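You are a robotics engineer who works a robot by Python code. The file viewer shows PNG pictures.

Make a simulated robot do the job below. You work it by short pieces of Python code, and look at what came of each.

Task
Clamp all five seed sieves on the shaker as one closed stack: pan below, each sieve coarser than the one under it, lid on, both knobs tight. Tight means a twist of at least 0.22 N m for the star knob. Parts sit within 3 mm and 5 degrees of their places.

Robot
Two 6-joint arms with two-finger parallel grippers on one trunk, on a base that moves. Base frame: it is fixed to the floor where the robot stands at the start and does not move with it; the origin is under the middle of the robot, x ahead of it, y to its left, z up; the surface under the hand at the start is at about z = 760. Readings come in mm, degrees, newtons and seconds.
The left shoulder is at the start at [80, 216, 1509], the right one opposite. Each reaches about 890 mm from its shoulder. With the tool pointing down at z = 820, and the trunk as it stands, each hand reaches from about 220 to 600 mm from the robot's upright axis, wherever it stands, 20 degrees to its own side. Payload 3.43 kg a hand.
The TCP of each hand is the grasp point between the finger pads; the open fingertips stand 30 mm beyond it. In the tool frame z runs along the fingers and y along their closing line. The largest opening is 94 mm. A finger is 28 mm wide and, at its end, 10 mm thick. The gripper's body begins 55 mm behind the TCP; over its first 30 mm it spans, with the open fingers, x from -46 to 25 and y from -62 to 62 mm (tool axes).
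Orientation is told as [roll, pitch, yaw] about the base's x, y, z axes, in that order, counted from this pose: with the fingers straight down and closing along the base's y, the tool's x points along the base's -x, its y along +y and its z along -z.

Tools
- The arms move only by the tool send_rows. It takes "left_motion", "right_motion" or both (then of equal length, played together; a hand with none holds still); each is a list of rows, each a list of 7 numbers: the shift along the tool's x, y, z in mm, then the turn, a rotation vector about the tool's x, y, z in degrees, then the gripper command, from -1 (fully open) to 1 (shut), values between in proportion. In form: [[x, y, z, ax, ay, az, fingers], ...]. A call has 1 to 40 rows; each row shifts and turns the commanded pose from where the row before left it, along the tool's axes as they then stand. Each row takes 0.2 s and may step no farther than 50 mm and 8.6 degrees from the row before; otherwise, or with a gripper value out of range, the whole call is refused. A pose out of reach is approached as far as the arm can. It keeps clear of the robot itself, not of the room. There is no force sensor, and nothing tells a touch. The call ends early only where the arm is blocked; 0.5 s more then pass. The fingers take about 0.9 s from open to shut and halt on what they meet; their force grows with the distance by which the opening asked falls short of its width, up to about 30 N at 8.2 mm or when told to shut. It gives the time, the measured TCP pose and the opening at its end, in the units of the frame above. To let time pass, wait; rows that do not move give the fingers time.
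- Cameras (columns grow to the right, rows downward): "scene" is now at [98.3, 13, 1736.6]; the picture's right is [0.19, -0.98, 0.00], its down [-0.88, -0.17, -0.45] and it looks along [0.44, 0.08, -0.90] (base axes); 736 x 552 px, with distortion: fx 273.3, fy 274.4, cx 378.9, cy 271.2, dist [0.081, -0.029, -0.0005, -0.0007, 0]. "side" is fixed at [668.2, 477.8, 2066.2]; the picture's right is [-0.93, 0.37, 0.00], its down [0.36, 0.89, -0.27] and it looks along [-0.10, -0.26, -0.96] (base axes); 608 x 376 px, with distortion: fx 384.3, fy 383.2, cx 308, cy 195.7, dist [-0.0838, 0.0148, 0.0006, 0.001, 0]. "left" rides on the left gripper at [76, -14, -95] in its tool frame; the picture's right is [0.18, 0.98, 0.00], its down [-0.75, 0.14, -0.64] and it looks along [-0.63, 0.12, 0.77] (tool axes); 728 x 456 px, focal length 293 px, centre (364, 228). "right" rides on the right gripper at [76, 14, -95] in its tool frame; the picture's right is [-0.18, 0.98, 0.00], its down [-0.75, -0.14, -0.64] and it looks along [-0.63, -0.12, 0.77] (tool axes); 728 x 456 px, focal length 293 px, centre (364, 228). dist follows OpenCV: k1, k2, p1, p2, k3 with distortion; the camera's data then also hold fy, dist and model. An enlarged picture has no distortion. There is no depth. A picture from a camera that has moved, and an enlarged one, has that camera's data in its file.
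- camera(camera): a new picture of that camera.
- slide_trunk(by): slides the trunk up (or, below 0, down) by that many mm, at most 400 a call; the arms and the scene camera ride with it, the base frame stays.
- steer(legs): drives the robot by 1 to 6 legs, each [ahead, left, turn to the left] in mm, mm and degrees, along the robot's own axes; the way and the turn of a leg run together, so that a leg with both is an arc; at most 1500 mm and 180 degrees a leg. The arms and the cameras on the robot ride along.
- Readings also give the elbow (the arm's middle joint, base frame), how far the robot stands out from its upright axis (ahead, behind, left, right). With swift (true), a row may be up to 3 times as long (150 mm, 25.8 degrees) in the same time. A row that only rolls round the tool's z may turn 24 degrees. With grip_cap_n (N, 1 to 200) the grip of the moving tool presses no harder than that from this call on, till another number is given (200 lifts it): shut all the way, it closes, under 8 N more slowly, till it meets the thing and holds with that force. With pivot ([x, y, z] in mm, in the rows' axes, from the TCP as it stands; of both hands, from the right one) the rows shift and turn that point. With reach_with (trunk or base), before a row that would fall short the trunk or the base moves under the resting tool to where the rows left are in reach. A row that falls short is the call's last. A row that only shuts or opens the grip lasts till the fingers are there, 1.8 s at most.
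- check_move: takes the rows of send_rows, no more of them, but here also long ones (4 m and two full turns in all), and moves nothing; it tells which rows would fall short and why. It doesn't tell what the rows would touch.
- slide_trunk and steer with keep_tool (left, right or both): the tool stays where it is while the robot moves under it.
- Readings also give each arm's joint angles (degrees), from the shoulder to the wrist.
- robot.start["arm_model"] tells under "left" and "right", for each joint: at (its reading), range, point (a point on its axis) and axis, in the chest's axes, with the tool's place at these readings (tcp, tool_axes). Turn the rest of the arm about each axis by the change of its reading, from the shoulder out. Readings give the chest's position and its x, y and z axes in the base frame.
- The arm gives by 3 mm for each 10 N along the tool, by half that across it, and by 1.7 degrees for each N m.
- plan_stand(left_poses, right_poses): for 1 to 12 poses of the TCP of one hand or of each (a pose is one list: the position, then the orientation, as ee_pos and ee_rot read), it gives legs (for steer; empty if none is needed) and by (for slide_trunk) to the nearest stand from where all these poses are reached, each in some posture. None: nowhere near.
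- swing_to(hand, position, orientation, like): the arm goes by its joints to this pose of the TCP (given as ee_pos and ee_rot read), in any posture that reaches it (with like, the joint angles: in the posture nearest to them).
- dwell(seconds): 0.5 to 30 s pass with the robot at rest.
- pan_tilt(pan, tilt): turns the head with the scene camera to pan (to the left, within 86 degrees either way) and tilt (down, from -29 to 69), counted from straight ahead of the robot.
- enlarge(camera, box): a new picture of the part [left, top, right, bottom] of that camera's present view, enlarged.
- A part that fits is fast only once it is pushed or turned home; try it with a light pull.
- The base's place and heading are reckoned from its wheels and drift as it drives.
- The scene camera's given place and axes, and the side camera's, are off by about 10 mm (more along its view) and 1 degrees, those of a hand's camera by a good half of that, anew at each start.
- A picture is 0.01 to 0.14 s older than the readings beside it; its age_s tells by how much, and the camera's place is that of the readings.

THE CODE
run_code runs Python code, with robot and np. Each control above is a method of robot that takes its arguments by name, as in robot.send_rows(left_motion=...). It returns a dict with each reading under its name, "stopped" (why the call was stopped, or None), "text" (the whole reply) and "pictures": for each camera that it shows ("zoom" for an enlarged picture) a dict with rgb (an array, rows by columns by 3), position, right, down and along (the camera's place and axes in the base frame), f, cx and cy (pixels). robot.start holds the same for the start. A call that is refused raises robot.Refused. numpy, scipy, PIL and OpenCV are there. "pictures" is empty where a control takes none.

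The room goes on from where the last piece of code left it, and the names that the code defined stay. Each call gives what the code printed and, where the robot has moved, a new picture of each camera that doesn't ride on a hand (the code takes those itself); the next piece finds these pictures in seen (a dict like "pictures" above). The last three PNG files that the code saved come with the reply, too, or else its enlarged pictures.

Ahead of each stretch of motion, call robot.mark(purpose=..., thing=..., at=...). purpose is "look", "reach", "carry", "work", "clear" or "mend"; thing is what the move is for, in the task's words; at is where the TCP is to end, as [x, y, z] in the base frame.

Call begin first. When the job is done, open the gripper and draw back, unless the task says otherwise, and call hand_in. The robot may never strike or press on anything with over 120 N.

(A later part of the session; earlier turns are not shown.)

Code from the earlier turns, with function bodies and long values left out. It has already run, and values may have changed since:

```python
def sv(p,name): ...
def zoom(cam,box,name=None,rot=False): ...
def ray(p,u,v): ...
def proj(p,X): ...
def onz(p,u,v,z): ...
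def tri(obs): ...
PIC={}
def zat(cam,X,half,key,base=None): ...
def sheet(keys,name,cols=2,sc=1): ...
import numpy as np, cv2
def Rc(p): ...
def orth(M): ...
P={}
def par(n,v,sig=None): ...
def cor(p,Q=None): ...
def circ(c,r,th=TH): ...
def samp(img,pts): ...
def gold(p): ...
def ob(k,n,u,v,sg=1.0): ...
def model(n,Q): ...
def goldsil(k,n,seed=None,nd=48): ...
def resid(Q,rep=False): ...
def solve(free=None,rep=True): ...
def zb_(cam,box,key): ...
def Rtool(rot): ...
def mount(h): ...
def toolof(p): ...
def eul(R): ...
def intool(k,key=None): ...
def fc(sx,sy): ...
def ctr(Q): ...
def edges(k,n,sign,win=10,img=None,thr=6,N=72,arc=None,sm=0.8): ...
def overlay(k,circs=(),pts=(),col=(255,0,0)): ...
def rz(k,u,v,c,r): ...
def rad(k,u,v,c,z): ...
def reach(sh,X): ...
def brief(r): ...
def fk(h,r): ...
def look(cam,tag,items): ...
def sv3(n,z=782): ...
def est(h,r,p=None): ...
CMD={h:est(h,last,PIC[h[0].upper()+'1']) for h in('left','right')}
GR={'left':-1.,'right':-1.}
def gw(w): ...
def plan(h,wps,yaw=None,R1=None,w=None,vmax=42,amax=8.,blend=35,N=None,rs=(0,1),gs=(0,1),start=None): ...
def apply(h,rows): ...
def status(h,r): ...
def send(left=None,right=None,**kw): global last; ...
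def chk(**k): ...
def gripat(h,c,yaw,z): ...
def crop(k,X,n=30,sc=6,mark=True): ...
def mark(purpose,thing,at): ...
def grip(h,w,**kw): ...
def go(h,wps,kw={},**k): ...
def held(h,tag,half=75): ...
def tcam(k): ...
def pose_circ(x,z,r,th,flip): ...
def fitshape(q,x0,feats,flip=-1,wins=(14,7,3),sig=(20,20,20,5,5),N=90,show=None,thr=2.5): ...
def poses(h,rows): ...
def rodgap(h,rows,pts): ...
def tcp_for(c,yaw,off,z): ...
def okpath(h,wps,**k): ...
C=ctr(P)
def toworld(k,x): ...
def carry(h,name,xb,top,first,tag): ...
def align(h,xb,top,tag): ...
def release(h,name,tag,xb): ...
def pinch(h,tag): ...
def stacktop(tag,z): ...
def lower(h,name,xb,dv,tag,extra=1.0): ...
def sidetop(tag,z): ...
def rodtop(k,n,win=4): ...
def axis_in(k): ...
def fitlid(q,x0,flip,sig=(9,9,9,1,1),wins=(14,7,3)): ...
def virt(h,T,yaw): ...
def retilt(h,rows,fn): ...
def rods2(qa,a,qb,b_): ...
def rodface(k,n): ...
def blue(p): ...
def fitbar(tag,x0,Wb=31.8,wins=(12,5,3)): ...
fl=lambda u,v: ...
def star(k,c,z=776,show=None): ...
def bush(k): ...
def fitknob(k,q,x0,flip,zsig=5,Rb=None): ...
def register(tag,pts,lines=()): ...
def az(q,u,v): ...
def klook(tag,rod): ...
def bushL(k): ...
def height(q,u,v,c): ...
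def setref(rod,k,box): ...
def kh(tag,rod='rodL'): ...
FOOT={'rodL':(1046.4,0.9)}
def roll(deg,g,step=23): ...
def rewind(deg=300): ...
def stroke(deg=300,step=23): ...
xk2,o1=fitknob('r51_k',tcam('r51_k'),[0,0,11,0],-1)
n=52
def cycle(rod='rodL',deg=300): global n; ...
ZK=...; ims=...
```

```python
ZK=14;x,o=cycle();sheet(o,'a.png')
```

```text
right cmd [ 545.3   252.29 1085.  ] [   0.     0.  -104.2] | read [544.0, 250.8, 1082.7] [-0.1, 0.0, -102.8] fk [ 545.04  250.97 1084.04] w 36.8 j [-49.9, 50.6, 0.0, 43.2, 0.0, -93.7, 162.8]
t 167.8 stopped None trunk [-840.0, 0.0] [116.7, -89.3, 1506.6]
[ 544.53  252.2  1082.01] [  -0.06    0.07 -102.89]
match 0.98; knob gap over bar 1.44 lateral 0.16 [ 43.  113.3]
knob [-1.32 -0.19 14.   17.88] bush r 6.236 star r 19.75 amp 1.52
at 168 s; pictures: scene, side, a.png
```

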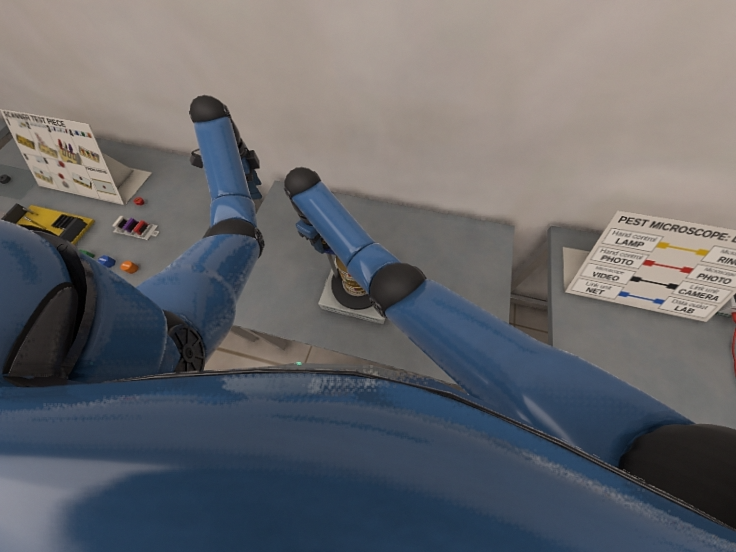

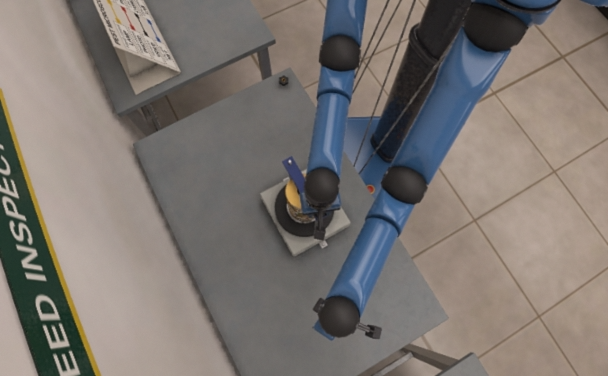

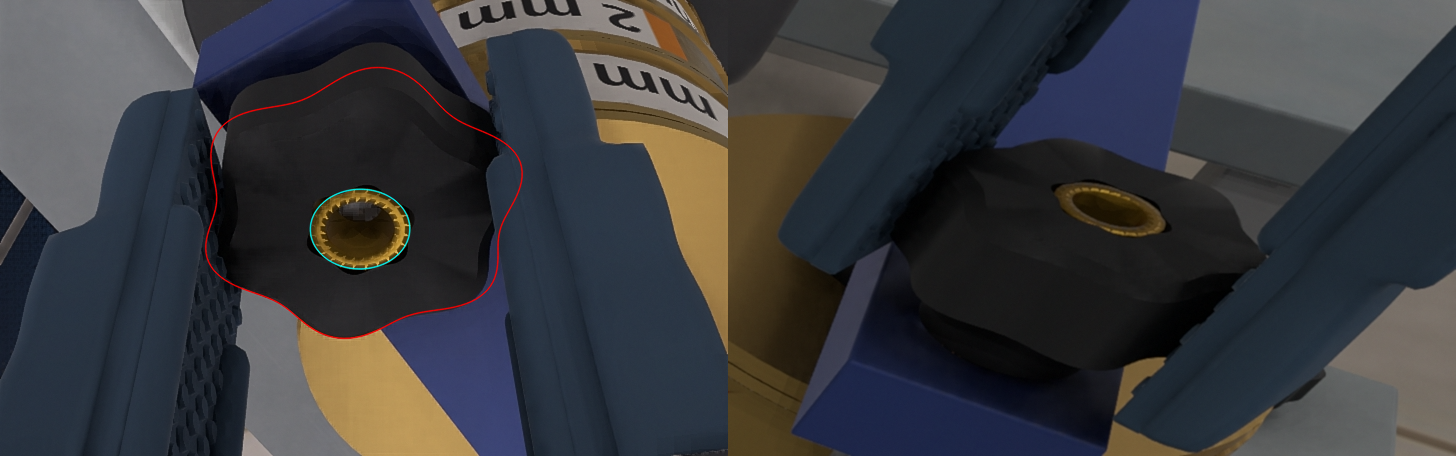

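```python
np.set_printoptions(precision=1)
T=CMD['right'][1].copy();R=CMD['right'][0]
X=np.r_[P['k2'][:2]+[.5,.5],830]
GR0=GR['right'];GR['right']=gw(54)
up=plan('right',[T+[0,0,23]],N=2)
rows=up+plan('right',[[488,180,1100],[440,20,1010],X+[0,10,60],X],yaw=67.4,blend=40,vmax=44,amax=8.4,rs=(0,1),start=(R,T+[0,0,23]))
GR['right']=GR0
for R_,T_ in poses('right',rows)[:10]: print(T_,eul(R_))
t=robot.check_move(right_motion=rows)['text'];print(t,len(rows))
if 'short' not in t:
    mark('clear','star knob',T+[0,0,23]);grip('right',54)
    klook('r55','rodL');kh('r55');x,o=fitknob('r55_k',tcam('r55_k'),[0,0,14,0],-1)
    mark('reach','star knob',[X[0],X[1],792]);send(right=rows)
    look('right','r56',dict(k2=(P['k2'],28)));look('left','l56',dict(rod=(P['rodL']+[0,0,3],24),rodR=(P['rodR']+[0,0,3],24)));look('scene','c56',dict(shk=([556,170,1030],70)))
    xk,o2=fitknob('r56_k2',cor(PIC['r56_k2']),np.r_[P['k2'][:2],779.3,0],1)
    print(toolof(PIC['r56'])[1],eul(toolof(PIC['r56'])[0]));kh('r56')
    sheet([o2,PIC['l56_rodR']['rgb'][::-1,::-1],PIC['l56_rod']['rgb'][::-1,::-1],'c56_shk'],'a.png')
```

```text
[ 545.3  252.3 1096.5] [   0.     0.  -104.2]
[ 545.3  252.3 1108. ] [   0.     0.  -104.2]
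[ 543.6  250.2 1107.8] [   0.     0.  -103.1]
[ 538.6  243.9 1107.1] [  0.   -0.  -99.9]
[ 530.3  233.4 1105.9] [  0.   -0.  -94.5]
[ 518.6  218.6 1104.3] [  0.   0. -87.]
[ 504.   199.4 1101.6] [  0.   0. -79.]
[ 489.3  174.8 1094.4] [  0.    0.  -70.9]
[ 477.5  145.  1080.3] [  0.    0.  -62.8]
[ 467.5  111.5 1061.5] [  0.    0.  -54.7]
every row is in reach 27
right cmd [ 545.3  252.3 1085. ] [   0.     0.  -104.2] | read [543.2, 250.8, 1082.4] [-0.1, 0.0, -104.5] fk [ 543.9  249.8 1083.8] w 53.8 j [-50.0, 50.6, 0.0, 43.2, 0.1, -93.8, 164.3]
t 168.8 stopped None trunk [-840.0, 0.0] [116.8, -91.0, 1506.1]
[ 544.9  251.2 1082.5] [  -0.     0.1 -104.5]
match 0.99; knob gap over bar 1.25 lateral 0.20 [ 43.1 112.6]
knob [-0.39  0.69 14.   16.56] bush r 6.203 star r 19.59 amp 1.42
right cmd [ 438.  -344.8  830. ] [-0.   0.  67.4] | read [437.1, -347.7, 826.2] [-0.1, -0.2, 67.4] fk [ 437.6 -347.5  827.8] w 53.8 j [25.8, -19.2, 0.0, 94.0, 0.1, -74.7, -83.3]
t 175.0 stopped None trunk [-840.0, 0.0] [116.9, -91.2, 1506.1]
knob [ 437.3 -346.6  779.3    7.5] bush r 6.377 star r 19.49 amp 1.30
[ 437.8 -345.9  826.4] [-0.  -0.1 67.4]
match 0.98; knob gap over bar 1.24 lateral 0.10 [ 45.4 115.1]
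at 175 s; pictures: scene, side, a.png
```

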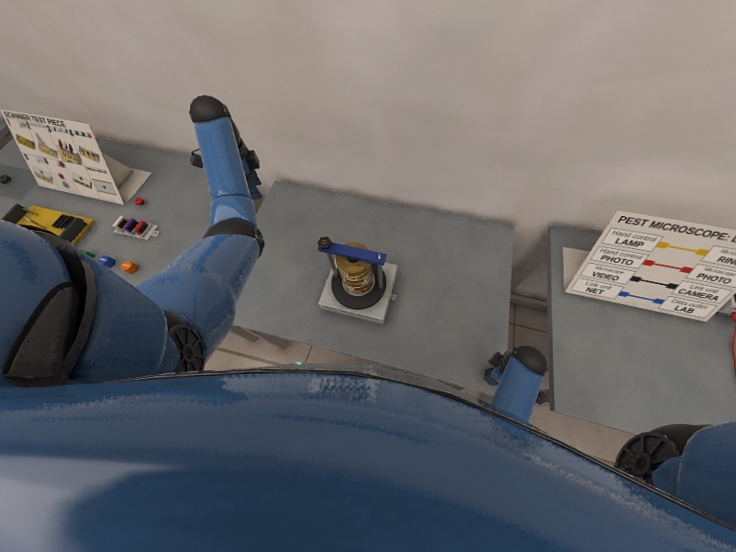

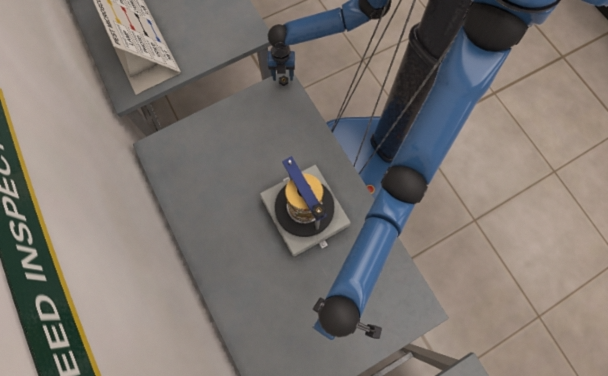

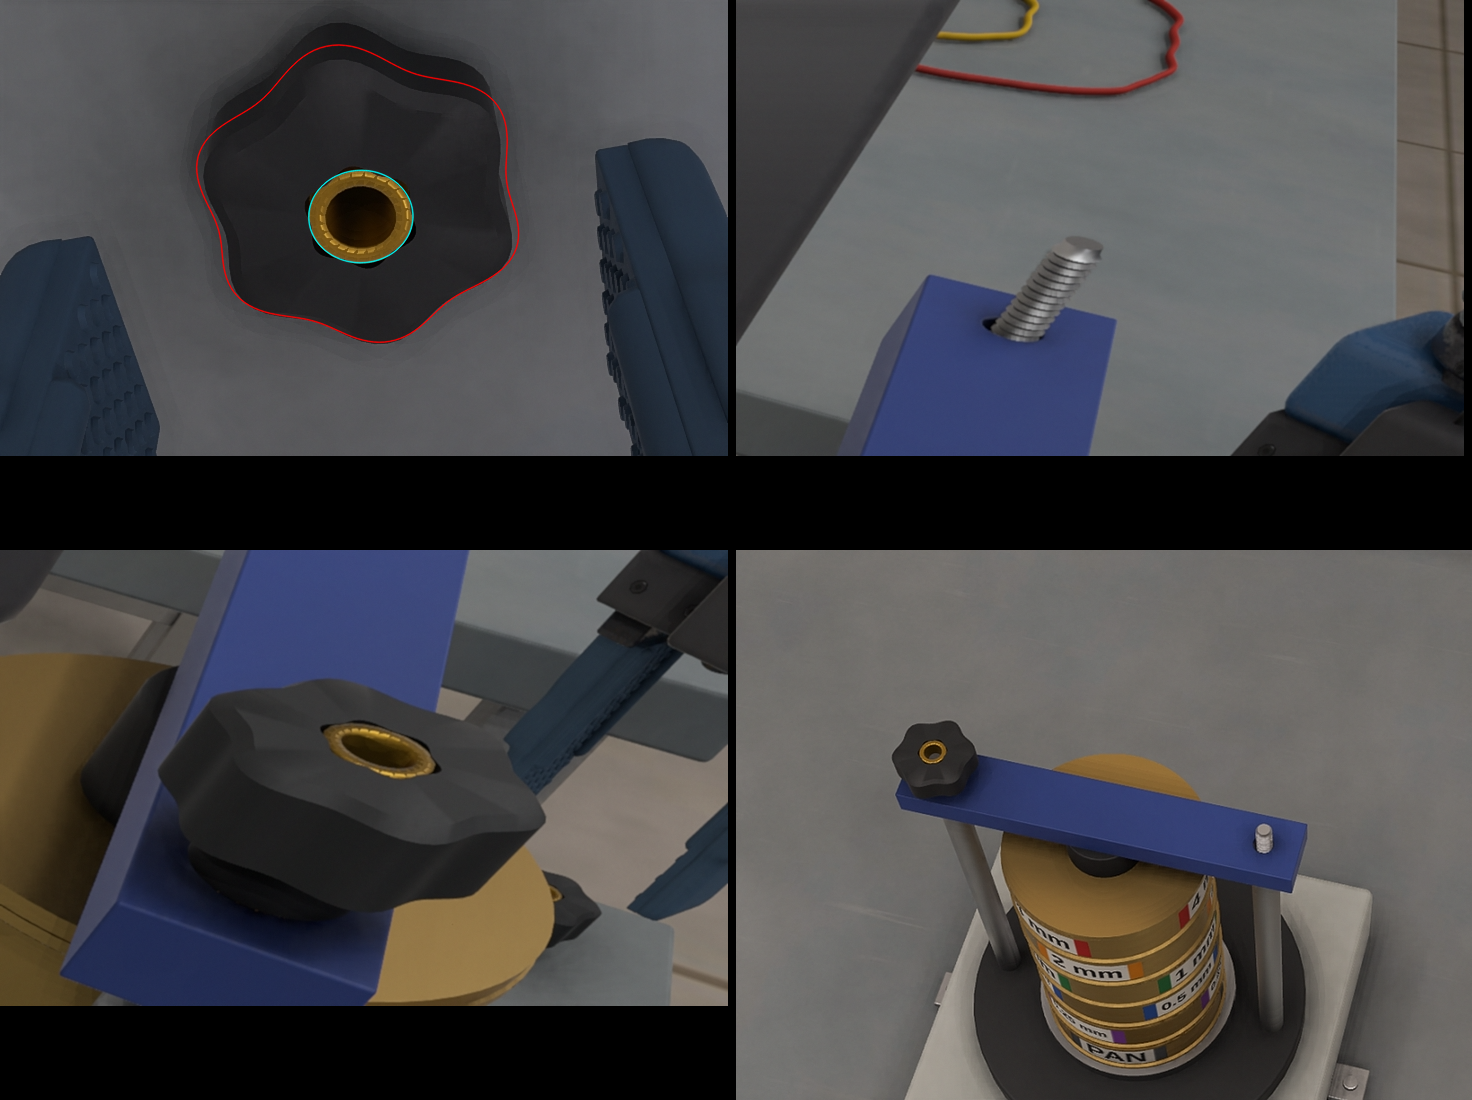

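```python
Rp,Tp=toolof(PIC['r56']);tgt=np.r_[xk[:2],791.3]
X=CMD['right'][1]+tgt-Tp
rows=plan('right',[X],w=48,vmax=12);mark('reach','star knob',tgt)
send(right=rows+[[0]*6+[1]])
R,T=CMD['right'];look('right','r57',dict(k=(T+R@[0,0,15],28)))
xk,o2=fitknob('r57_k',tcam('r57_k'),[0,0,12,0],-1)
sheet([o2],'a.png',1)
T=CMD['right'][1].copy();X=np.r_[P['rodR'][:2]+[0,.5],1103]
YK=48.4+166
rows=plan('right',[T+[5,5,100],[590,-130,1030],[625,75,1112],X],yaw=YK,blend=45,vmax=44,amax=8.4,rs=(.05,.95))
for R_,T_ in poses('right',rows): print(T_,eul(R_))
t=robot.check_move(right_motion=rows)['text'];print(t)
```

```text
right cmd [ 437.5 -345.5  794.9] [-0.   0.  67.4] | read [437.1, -346.9, 792.5] [0.0, -0.1, 67.4] fk [ 437.5 -348.6  792.1] w 38.8 j [26.0, -16.6, 0.0, 85.0, 0.0, -68.5, -83.4]
t 177.5 stopped None trunk [-840.0, 0.0] [116.7, -91.2, 1506.1]
knob [-0.12 -0.25 12.    0.46] bush r 6.405 star r 19.96 amp 1.47
[ 437.6 -345.3  797.9] [-0.   0.  67.4]
[ 438.  -344.9  806.6] [-0.   0.  68.4]
[ 438.8 -344.1  821.2] [-0.  0. 72.]
[ 439.8 -343.1  841.6] [-0.   0.  78.3]
[ 442.1 -340.4  867.7] [-0.   0.  86.6]
[ 450.7 -328.5  896. ] [-0.   0.  94.9]
[ 468.2 -303.8  918.5] [ -0.    0.  103.3]
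[ 488.7 -274.5  937.3] [ -0.    0.  111.7]
[ 509.2 -245.2  956.1] [  0.   0. 120.]
[ 529.7 -215.9  974.8] [  0.    0.  128.4]
[ 550.3 -186.7  993.6] [ -0.    0.  136.7]
[ 570.7 -157.3 1012.4] [  0.    0.  145.1]
[ 587.1 -125.1 1030.3] [  0.    0.  153.4]
[ 596.9  -89.4 1046.2] [  0.    0.  161.8]
[ 603.3  -52.4 1061. ] [  0.    0.  170.1]
[ 609.6  -15.4 1075.9] [  0.    0.  178.5]
[ 615.5   19.5 1089.8] [   0.     0.  -173.1]
[ 618.6   49.3 1101.3] [   0.     0.  -164.8]
[ 608.2   72.1 1107. ] [   0.     0.  -156.5]
[ 590.8   82.6 1106.6] [   0.     0.  -150.2]
[ 576.9   86.5 1104.7] [   0.     0.  -146.6]
[ 568.5   88.6 1103.4] [   0.     0.  -145.6]
[ 565.6   89.2 1103. ] [   0.     0.  -145.6]
every row is in reach
at 178 s; pictures: scene, side, a.png
```

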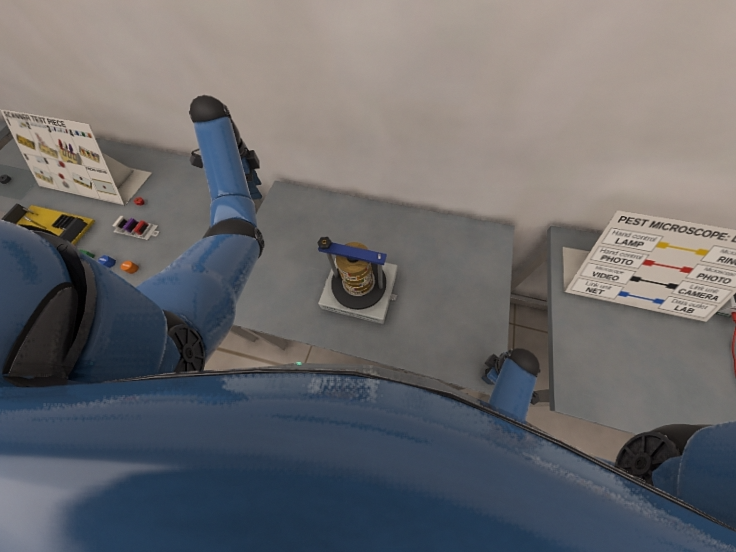

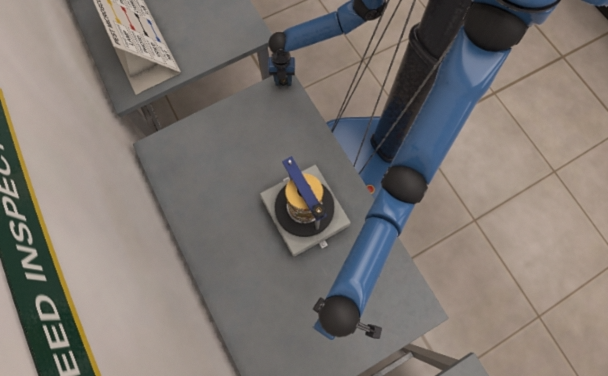

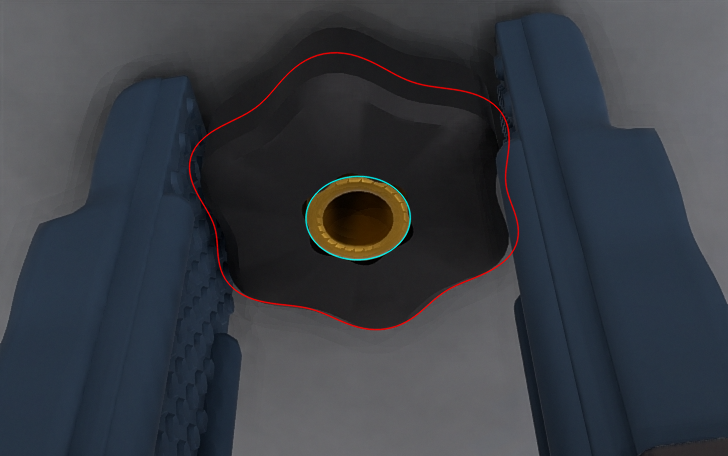

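```python
X=np.array([566.2,89.6,1102.5])
rows=plan('right',[T+[5,5,100],[590,-130,1030],[625,75,1112],X],yaw=YK,blend=45,vmax=44,amax=8.4,rs=(.05,.95))
t=robot.check_move(right_motion=rows)['text'];print(t)
if 'short' not in t:
    mark('carry','star knob',X-[0,0,19]);send(right=rows)
    klook('r58','rodR');xk,o2=fitknob('r58_k',tcam('r58_k'),[0,0,12,0],-1)
    look('right','r58',dict(boltR=(P['boltR'],15),lid=(np.r_[C,1012],62)))
    sheet(['r58','r58_shaft',o2,PIC['l58_rod']['rgb'][::-1,::-1]],'a.png')
```

```text
every row is in reach
right cmd [ 566.2   89.6 1102.5] [   0.     0.  -145.6] | read [564.9, 88.3, 1100.0] [0.2, -0.3, -145.8] fk [ 566.3   86.7 1100.3] w 38.8 j [-38.5, 27.7, 0.0, 87.7, -0.1, -115.7, -165.7]
t 182.5 stopped None trunk [-840.0, 0.0] [116.9, -91.1, 1506.1]
[ 567.    88.8 1099.3] [   0.2   -0.  -146. ]
knob [-0.16 -0.25 12.    0.7 ] bush r 6.205 star r 19.87 amp 1.44
at 182 s; pictures: scene, side, a.png
```

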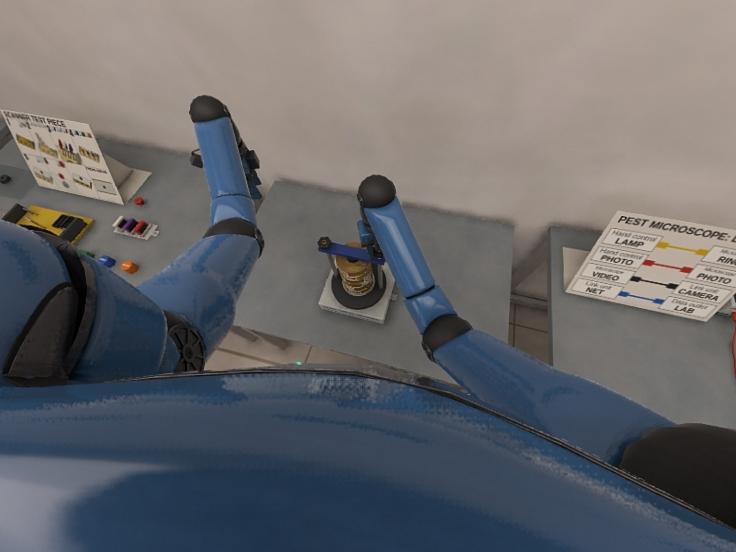

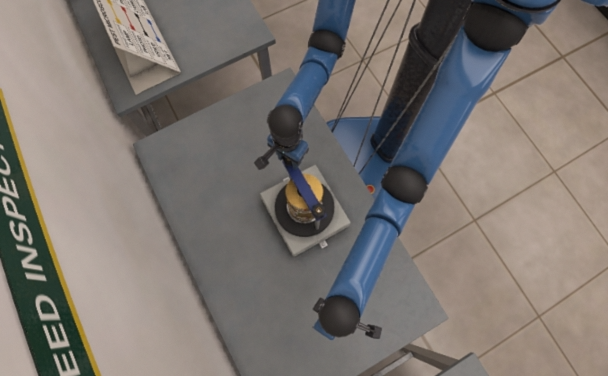

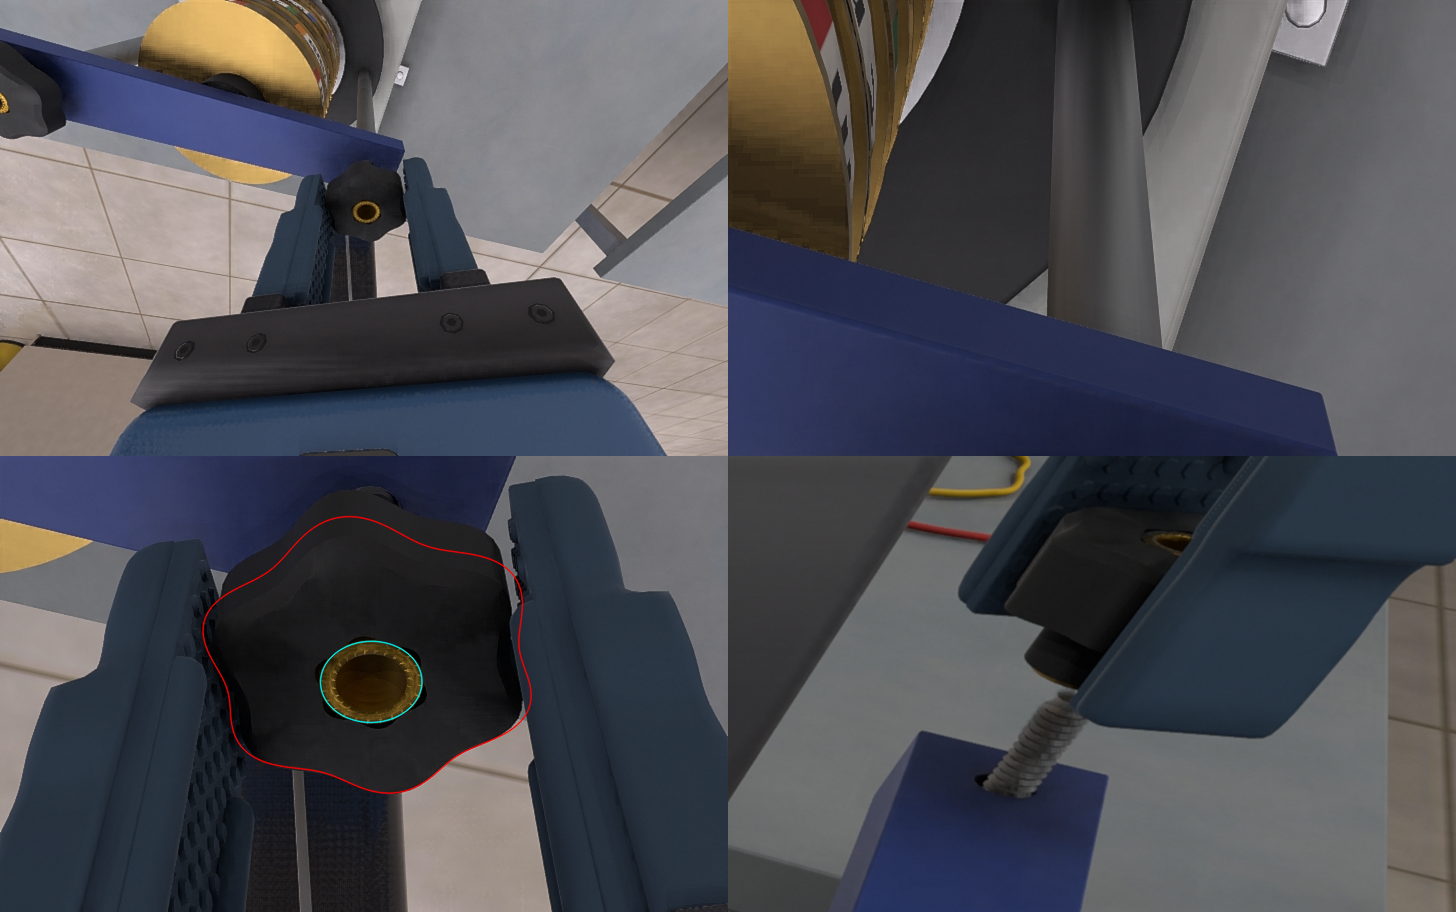

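```python
np.set_printoptions(precision=2)
qr=cor(PIC['r58_shaft']);K=toworld('r58',xk);v=K[:2]-qr['position'][:2];aK2=np.arctan2(v[1],v[0])
aa=[(az(qr,320,300)+az(qr,431.5,300))/2,(az(qr,324,150)+az(qr,416,150))/2];e2=(np.array(aa)-aK2)*np.linalg.norm(v);n2=np.array([-np.sin(aK2),np.cos(aK2)]);print(n2,e2)
ql=cor(PIC['l58_rod'])
zf,lf=height(ql,*fl(283,333),P['rodR']);print('foot',zf,lf,'mid',height(ql,*fl(312,285),P['rodR']),'hub left edge',height(ql,*fl(297,203),P['rodR']))
a=az(ql,*fl(283,333));nn=np.array([-np.sin(a),np.cos(a),0]);c0=np.r_[P['rodR'][:2],zf]+lf*nn
im=overlay('l58_rod',[(c0,4),(c0+[0,0,8],4),(c0+[0,0,17],3.1),(c0+[0,0,22],10.2),(c0+[0,0,42.5],6.3)])[::-1,::-1]
qq=dict(cor(PIC['r58_lid']));g=gold(qq);qq['rgb']=np.repeat(np.clip(128+g*200,0,255)[...,None],3,2).astype(np.uint8)
xl2,o=fitshape(qq,np.r_[C+[.9,.9],1012.2,0,0],[(0,52.75,'far',-1)],flip=1,wins=(7,3),sig=(5,5,1,.02,.02))
sheet([cv2.resize(np.ascontiguousarray(im[40:370,200:500]),None,fx=2.5,fy=2.5),crop('r58_boltR',P['boltR'],60,3)],'a.png')
```

```text
[ 0.42 -0.91] [1.04 0.86]
foot 1044.7179871690319 -0.20210237737847503 mid (np.float64(1053.4921343854407), np.float64(0.8342543349882545)) hub left edge (np.float64(1065.3533636558539), np.float64(11.066097506342725))
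fit [ 556.12  169.64 1012.78    0.     -0.  ] n 33 mad 0.08 [(0, 52.75, -0.0)]
r58_boltR pred 365.3 227.1
at 182 s; pictures: a.png
```

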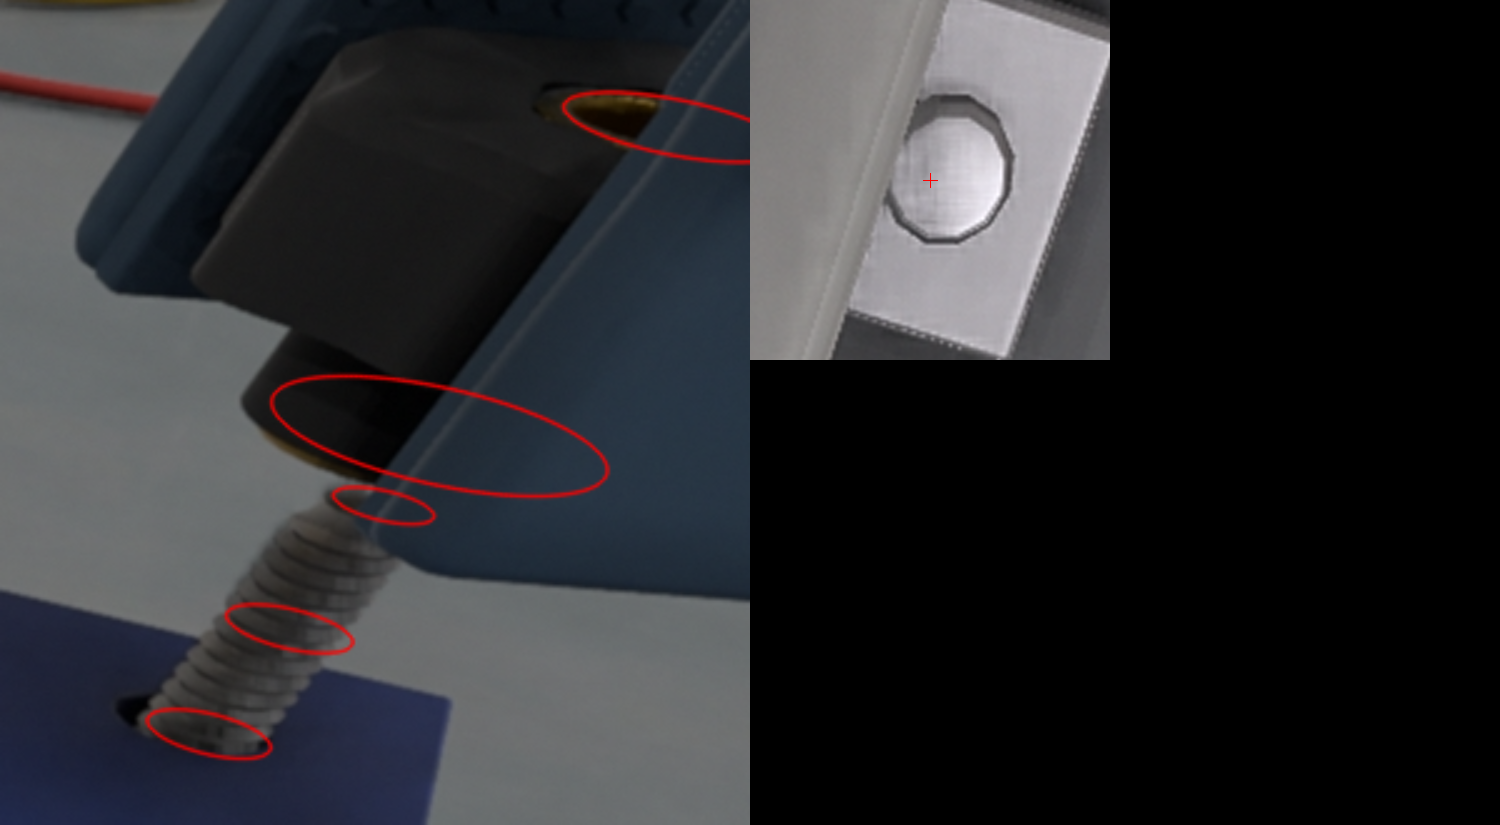

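```python
T=CMD['right'][1].copy();go('right',[T+[-1.1,-1.4,-2.5],T+[-1.1,-1.4,-10]],N=6,blend=1)
klook('r59','rodR');xk2,o2=fitknob('r59_k',tcam('r59_k'),xk,-1)
sheet([o2,PIC['l59_rod']['rgb'][::-1,::-1]],'a.png')
```

```text
right cmd [ 565.1   88.2 1092.5] [   0.     0.  -145.6] | read [564.4, 88.2, 1090.1] [0.1, -0.3, -145.9] fk [ 565.83   86.09 1090.31] w 38.8 j [-38.5, 27.1, 0.0, 86.8, -0.1, -114.2, -165.7]
t 183.9 stopped None trunk [-840.0, 0.0] [116.8, -91.2, 1506.1]
[ 566.22   89.11 1089.87] [   0.2    -0.31 -145.91]
knob [-0.15 -0.25 12.    0.77] bush r 6.210 star r 19.87 amp 1.46
at 184 s; pictures: scene, side, a.png
```

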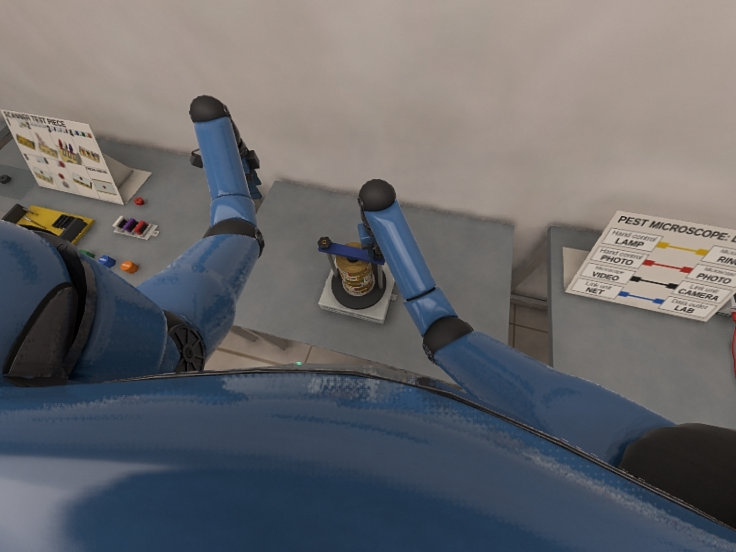

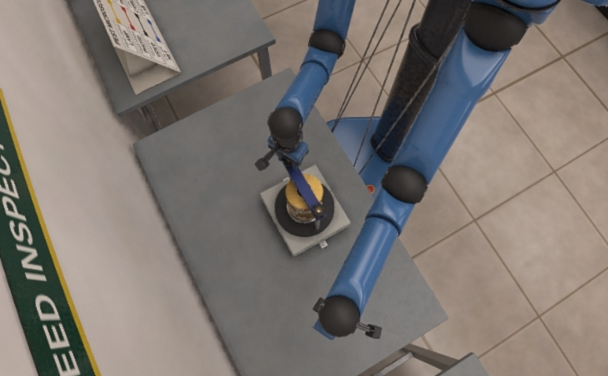

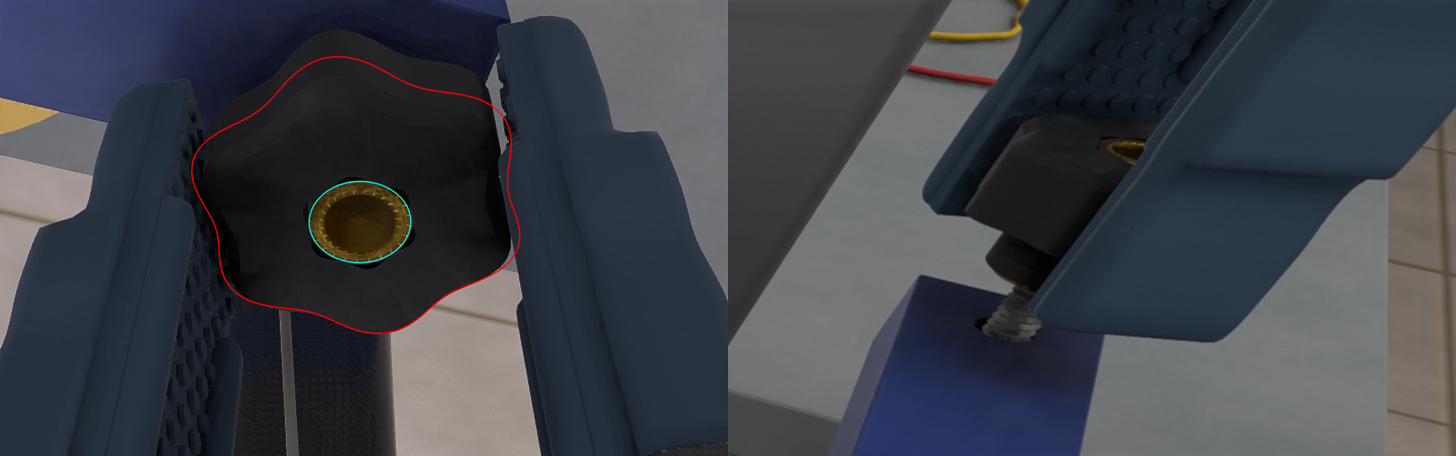

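```python
T=CMD['right'][1].copy();mark('work','star knob',T+[0,0,-8.5])
rows=plan('right',[T+[0,0,-8.5]],N=5);print(robot.check_move(right_motion=rows+roll(330,1))['text'])
send(right=rows)
klook('r60','rodR')
send(right=roll(330,1))
klook('r61','rodR');xk2,o2=fitknob('r61_k',tcam('r61_k'),xk,-1)
sheet([PIC['l60_rod']['rgb'][::-1,::-1],PIC['l61_rod']['rgb'][::-1,::-1],o2],'a.png');print(bushL('l61_rod'))
```

```text
every row is in reach
right cmd [ 565.1   88.2 1084. ] [   0.     0.  -145.6] | read [565.3, 87.3, 1083.4] [0.1, -0.2, -145.9] fk [ 564.79   86.98 1085.82] w 38.8 j [-38.5, 26.8, 0.0, 86.3, -0.1, -113.4, -165.7]
t 185.2 stopped None trunk [-840.0, 0.0] [115.8, -90.2, 1506.7]
[ 566.35   87.19 1084.32] [   0.07   -0.18 -145.97]
right cmd [ 565.1   88.2 1084. ] [   0.     0.  -115.6] | read [565.2, 87.3, 1084.1] [0.1, 0.1, -115.6] fk [ 564.13   88.32 1083.97] w 38.8 j [-38.6, 26.5, 0.0, 86.7, -0.2, -113.0, 164.0]
t 188.8 stopped None trunk [-840.0, 0.0] [115.8, -89.2, 1505.6]
[ 564.83   87.26 1082.84] [   0.14    0.1  -115.69]
knob [-0.09 -0.22 12.    0.3 ] bush r 6.235 star r 20.00 amp 1.41
[((310.4691162109375, 416.22467041015625), (64.11943054199219, 104.1773452758789), 57.71878433227539), ((329.296142578125, 276.6399841308594), (23.29971694946289, 81.48814392089844), 102.95033264160156)]
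at 189 s; pictures: scene, side, a.png
```

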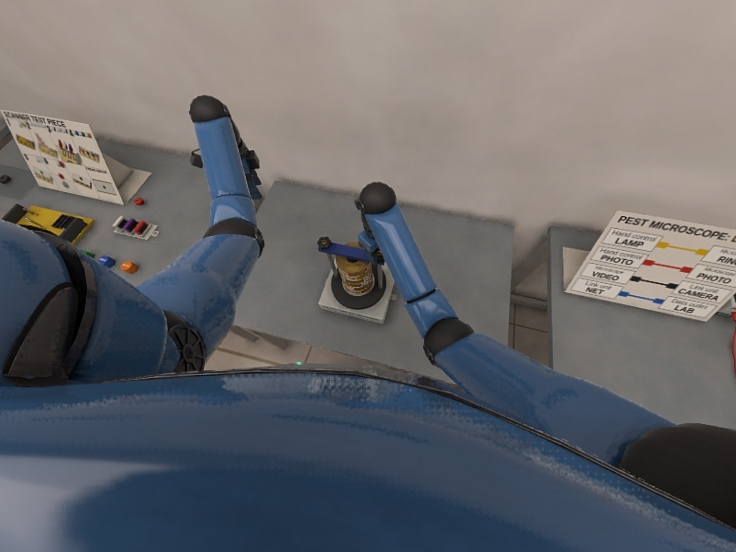

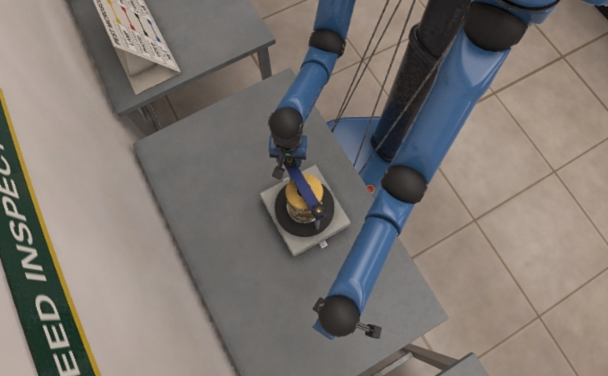

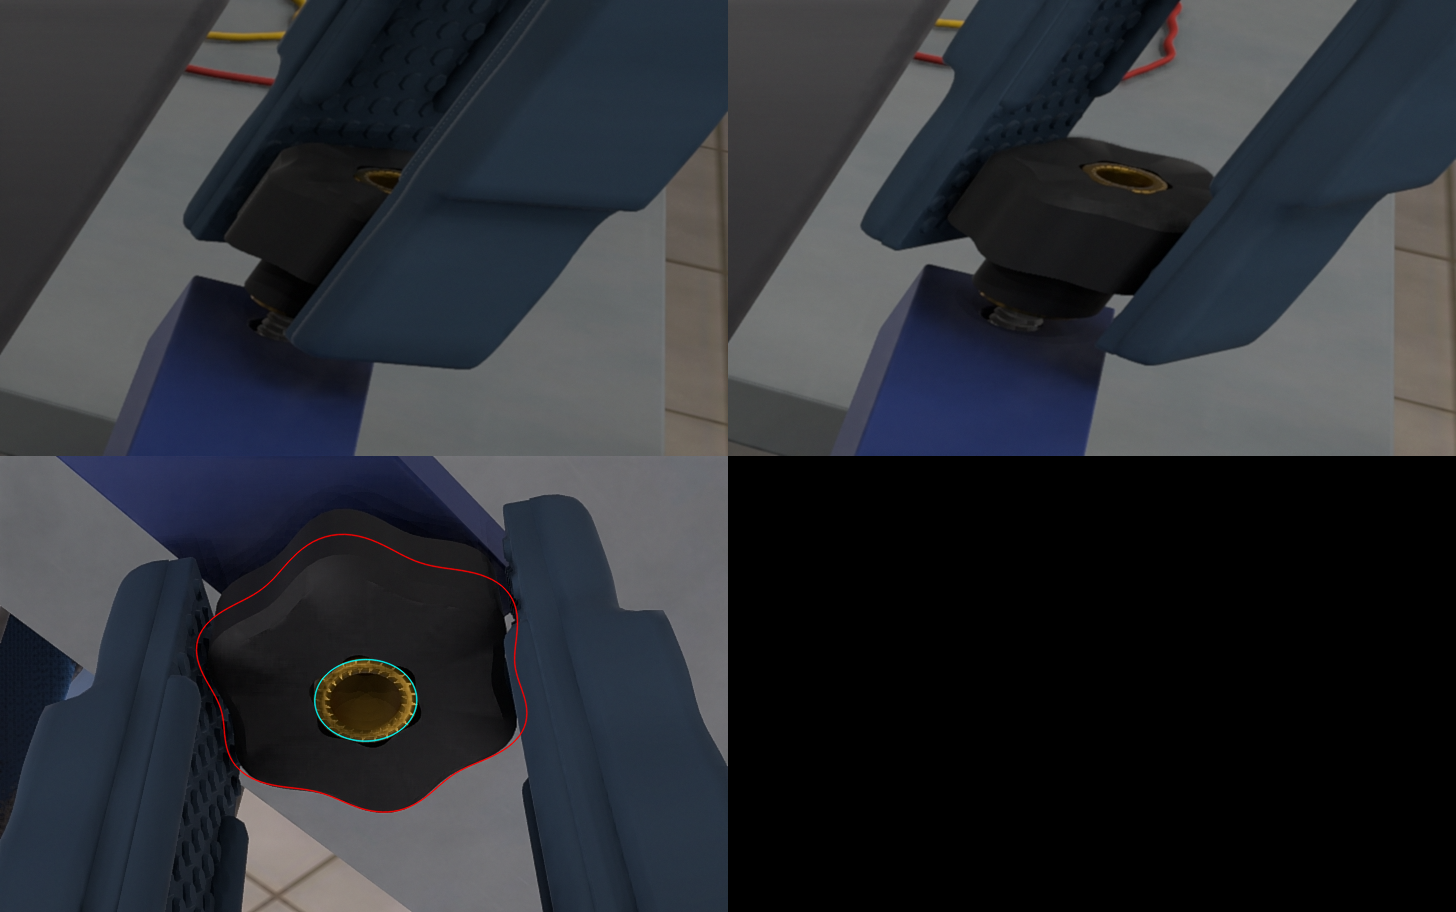

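```python
setref('rodR','l61_rod',(505,110,590,200))
z,l=height(cor(PIC['l61_rod']),*fl(288,322),P['rodR']);FOOT['rodR']=(z,l);kh('r61','rodR')
rewind()
klook('r62','rodR');xk2,o1=fitknob('r62_k',tcam('r62_k'),[0,0,10.3,0],-1)
d=np.clip(xk2[:2]-[0,-.2],-2.5,2.5)*.9;print(d)
send(right=([[float(d[0]),float(d[1]),0,0,0,0,gw(50)]] if np.linalg.norm(d)>.8 else [])+[[0.]*6+[1.]]+roll(300,1))
klook('r63','rodR');kh('r63','rodR');xk2,o2=fitknob('r63_k',tcam('r63_k'),[0,0,10.5,0],-1)
sheet([o1,o2,PIC['l63_rod']['rgb'][::-1,::-1]],'a.png')
```

```text
match 1.00; knob gap over bar 5.69 lateral 0.07 [23.3 81.5]
right cmd [ 565.1   88.2 1084. ] [   0.     0.  -175.6] | read [564.3, 87.5, 1082.0] [-0.1, 0.1, -175.5] fk [ 564.07   87.76 1081.34] w 49.8 j [-38.5, 26.3, 0.0, 86.6, 0.0, -112.8, -135.9]
t 193.0 stopped None trunk [-840.0, 0.0] [116.2, -88.8, 1505.3]
[ 565.38   88.66 1081.22] [  -0.2     0.1  -175.59]
knob [ 0.13 -0.26 10.3   0.2 ] bush r 6.228 star r 19.93 amp 1.39
[ 0.12 -0.06]
right cmd [ 565.1   88.2 1084. ] [   0.     0.  -115.6] | read [564.2, 86.6, 1080.4] [0.0, -0.1, -115.9] fk [ 563.21   87.09 1080.15] w 39.1 j [-38.4, 26.2, 0.0, 86.5, 0.1, -112.8, 164.4]
t 197.5 stopped None trunk [-840.0, 0.0] [115.8, -88.3, 1505.8]
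[ 566.03   86.63 1079.34] [  -0.07    0.06 -116.02]
match 0.91; knob gap over bar 5.51 lateral 0.26 [23.3 80.6]
knob [-0.06 -0.34 10.5   0.48] bush r 6.289 star r 20.12 amp 1.39
at 198 s; pictures: scene, side, a.png
```

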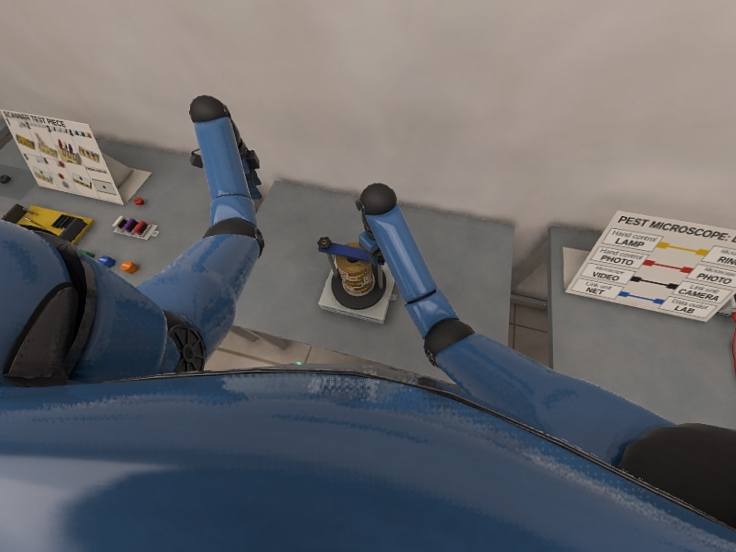

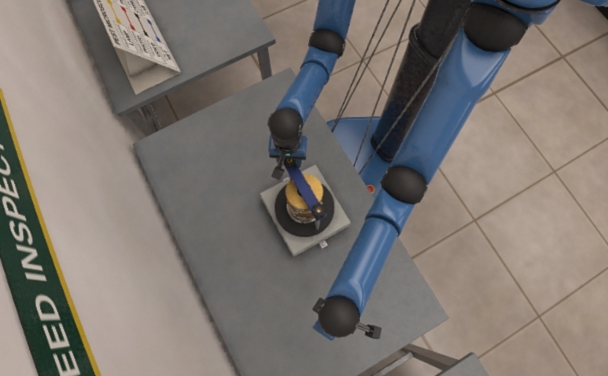

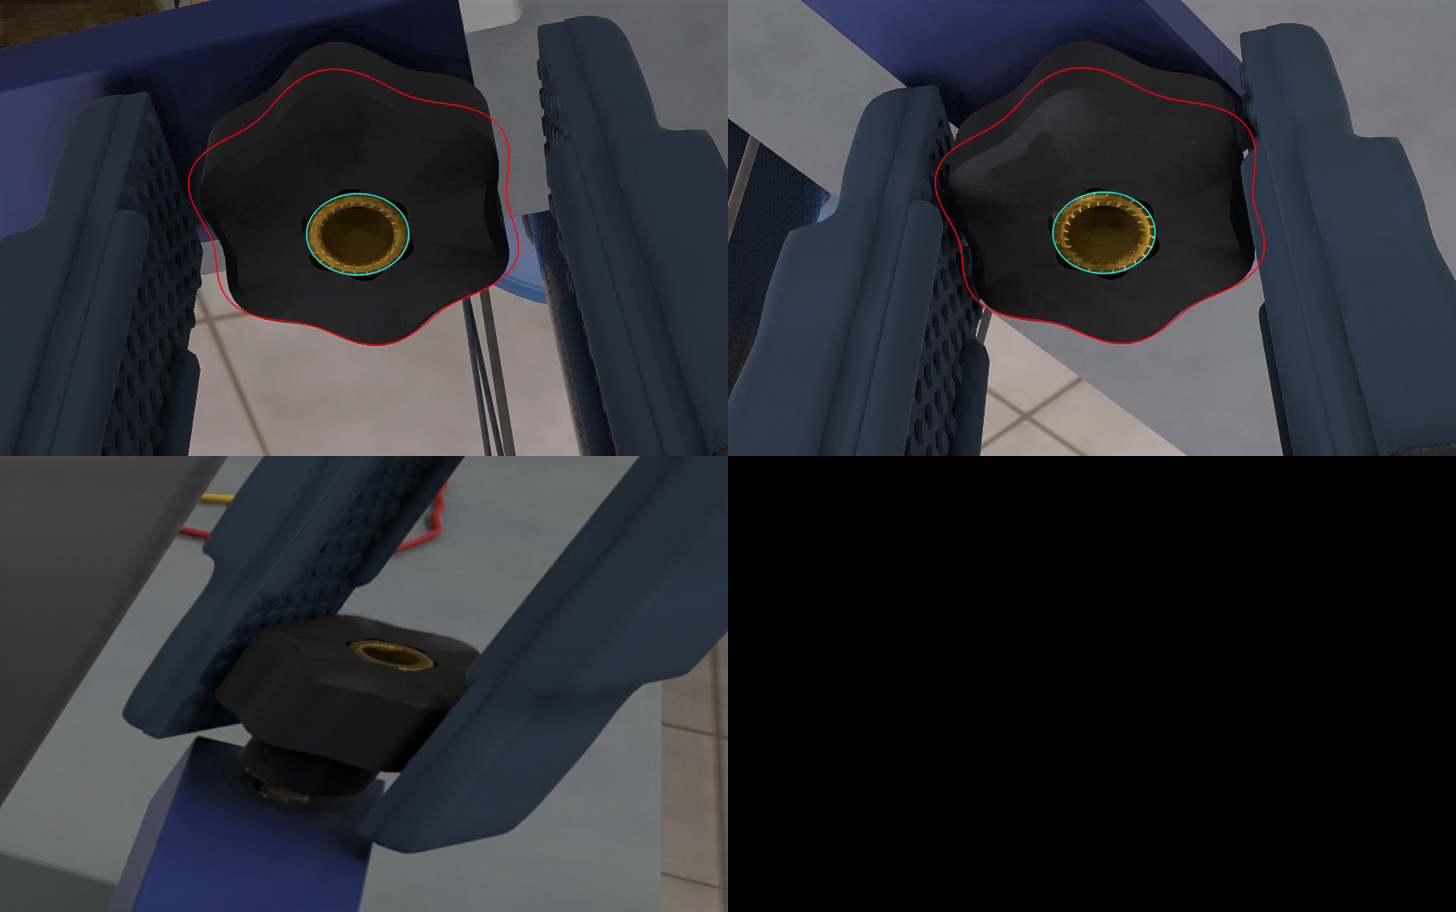

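```python
setref('rodR','l61_rod',(520,100,600,180));kh('r63','rodR')
n=64;ims=[]
for ZK in(11.5,12.5):
    x,o=cycle('rodR');ims+=o
    if abs(x[3])>3: break
sheet(ims,'a.png')
```

```text
match 1.00; knob gap over bar 4.79 lateral 0.11 [23.3 80.6]
right cmd [ 565.1   88.2 1084. ] [   0.     0.  -115.6] | read [563.8, 85.8, 1081.9] [0.2, -0.2, -115.9] fk [ 562.73   86.7  1081.84] w 39.1 j [-38.6, 26.2, 0.0, 86.8, -0.3, -113.1, 164.4]
t 205.7 stopped None trunk [-840.0, 0.0] [116.0, -88.8, 1505.9]
[ 565.82   85.74 1081.66] [   0.13   -0.15 -115.98]
match 1.00; knob gap over bar 3.76 lateral -0.02 [23.4 80.5]
knob [ 1.73 -0.12 11.5   0.64] bush r 6.212 star r 19.79 amp 1.37
right cmd [ 565.1   88.2 1084. ] [   0.    -0.  -115.6] | read [563.8, 85.8, 1082.2] [0.1, -0.2, -115.9] fk [ 564.34   86.   1082.57] w 39.1 j [-38.5, 26.3, 0.0, 86.7, -0.2, -113.2, 164.4]
t 213.8 stopped None trunk [-840.0, 0.0] [117.0, -89.3, 1506.1]
[ 565.88   85.82 1082.05] [   0.09   -0.2  -116.02]
match 1.00; knob gap over bar 2.61 lateral 0.08 [23.6 81. ]
knob [ 2.02 -0.07 12.5   0.68] bush r 6.192 star r 19.69 amp 1.35
at 214 s; pictures: scene, side, a.png
```

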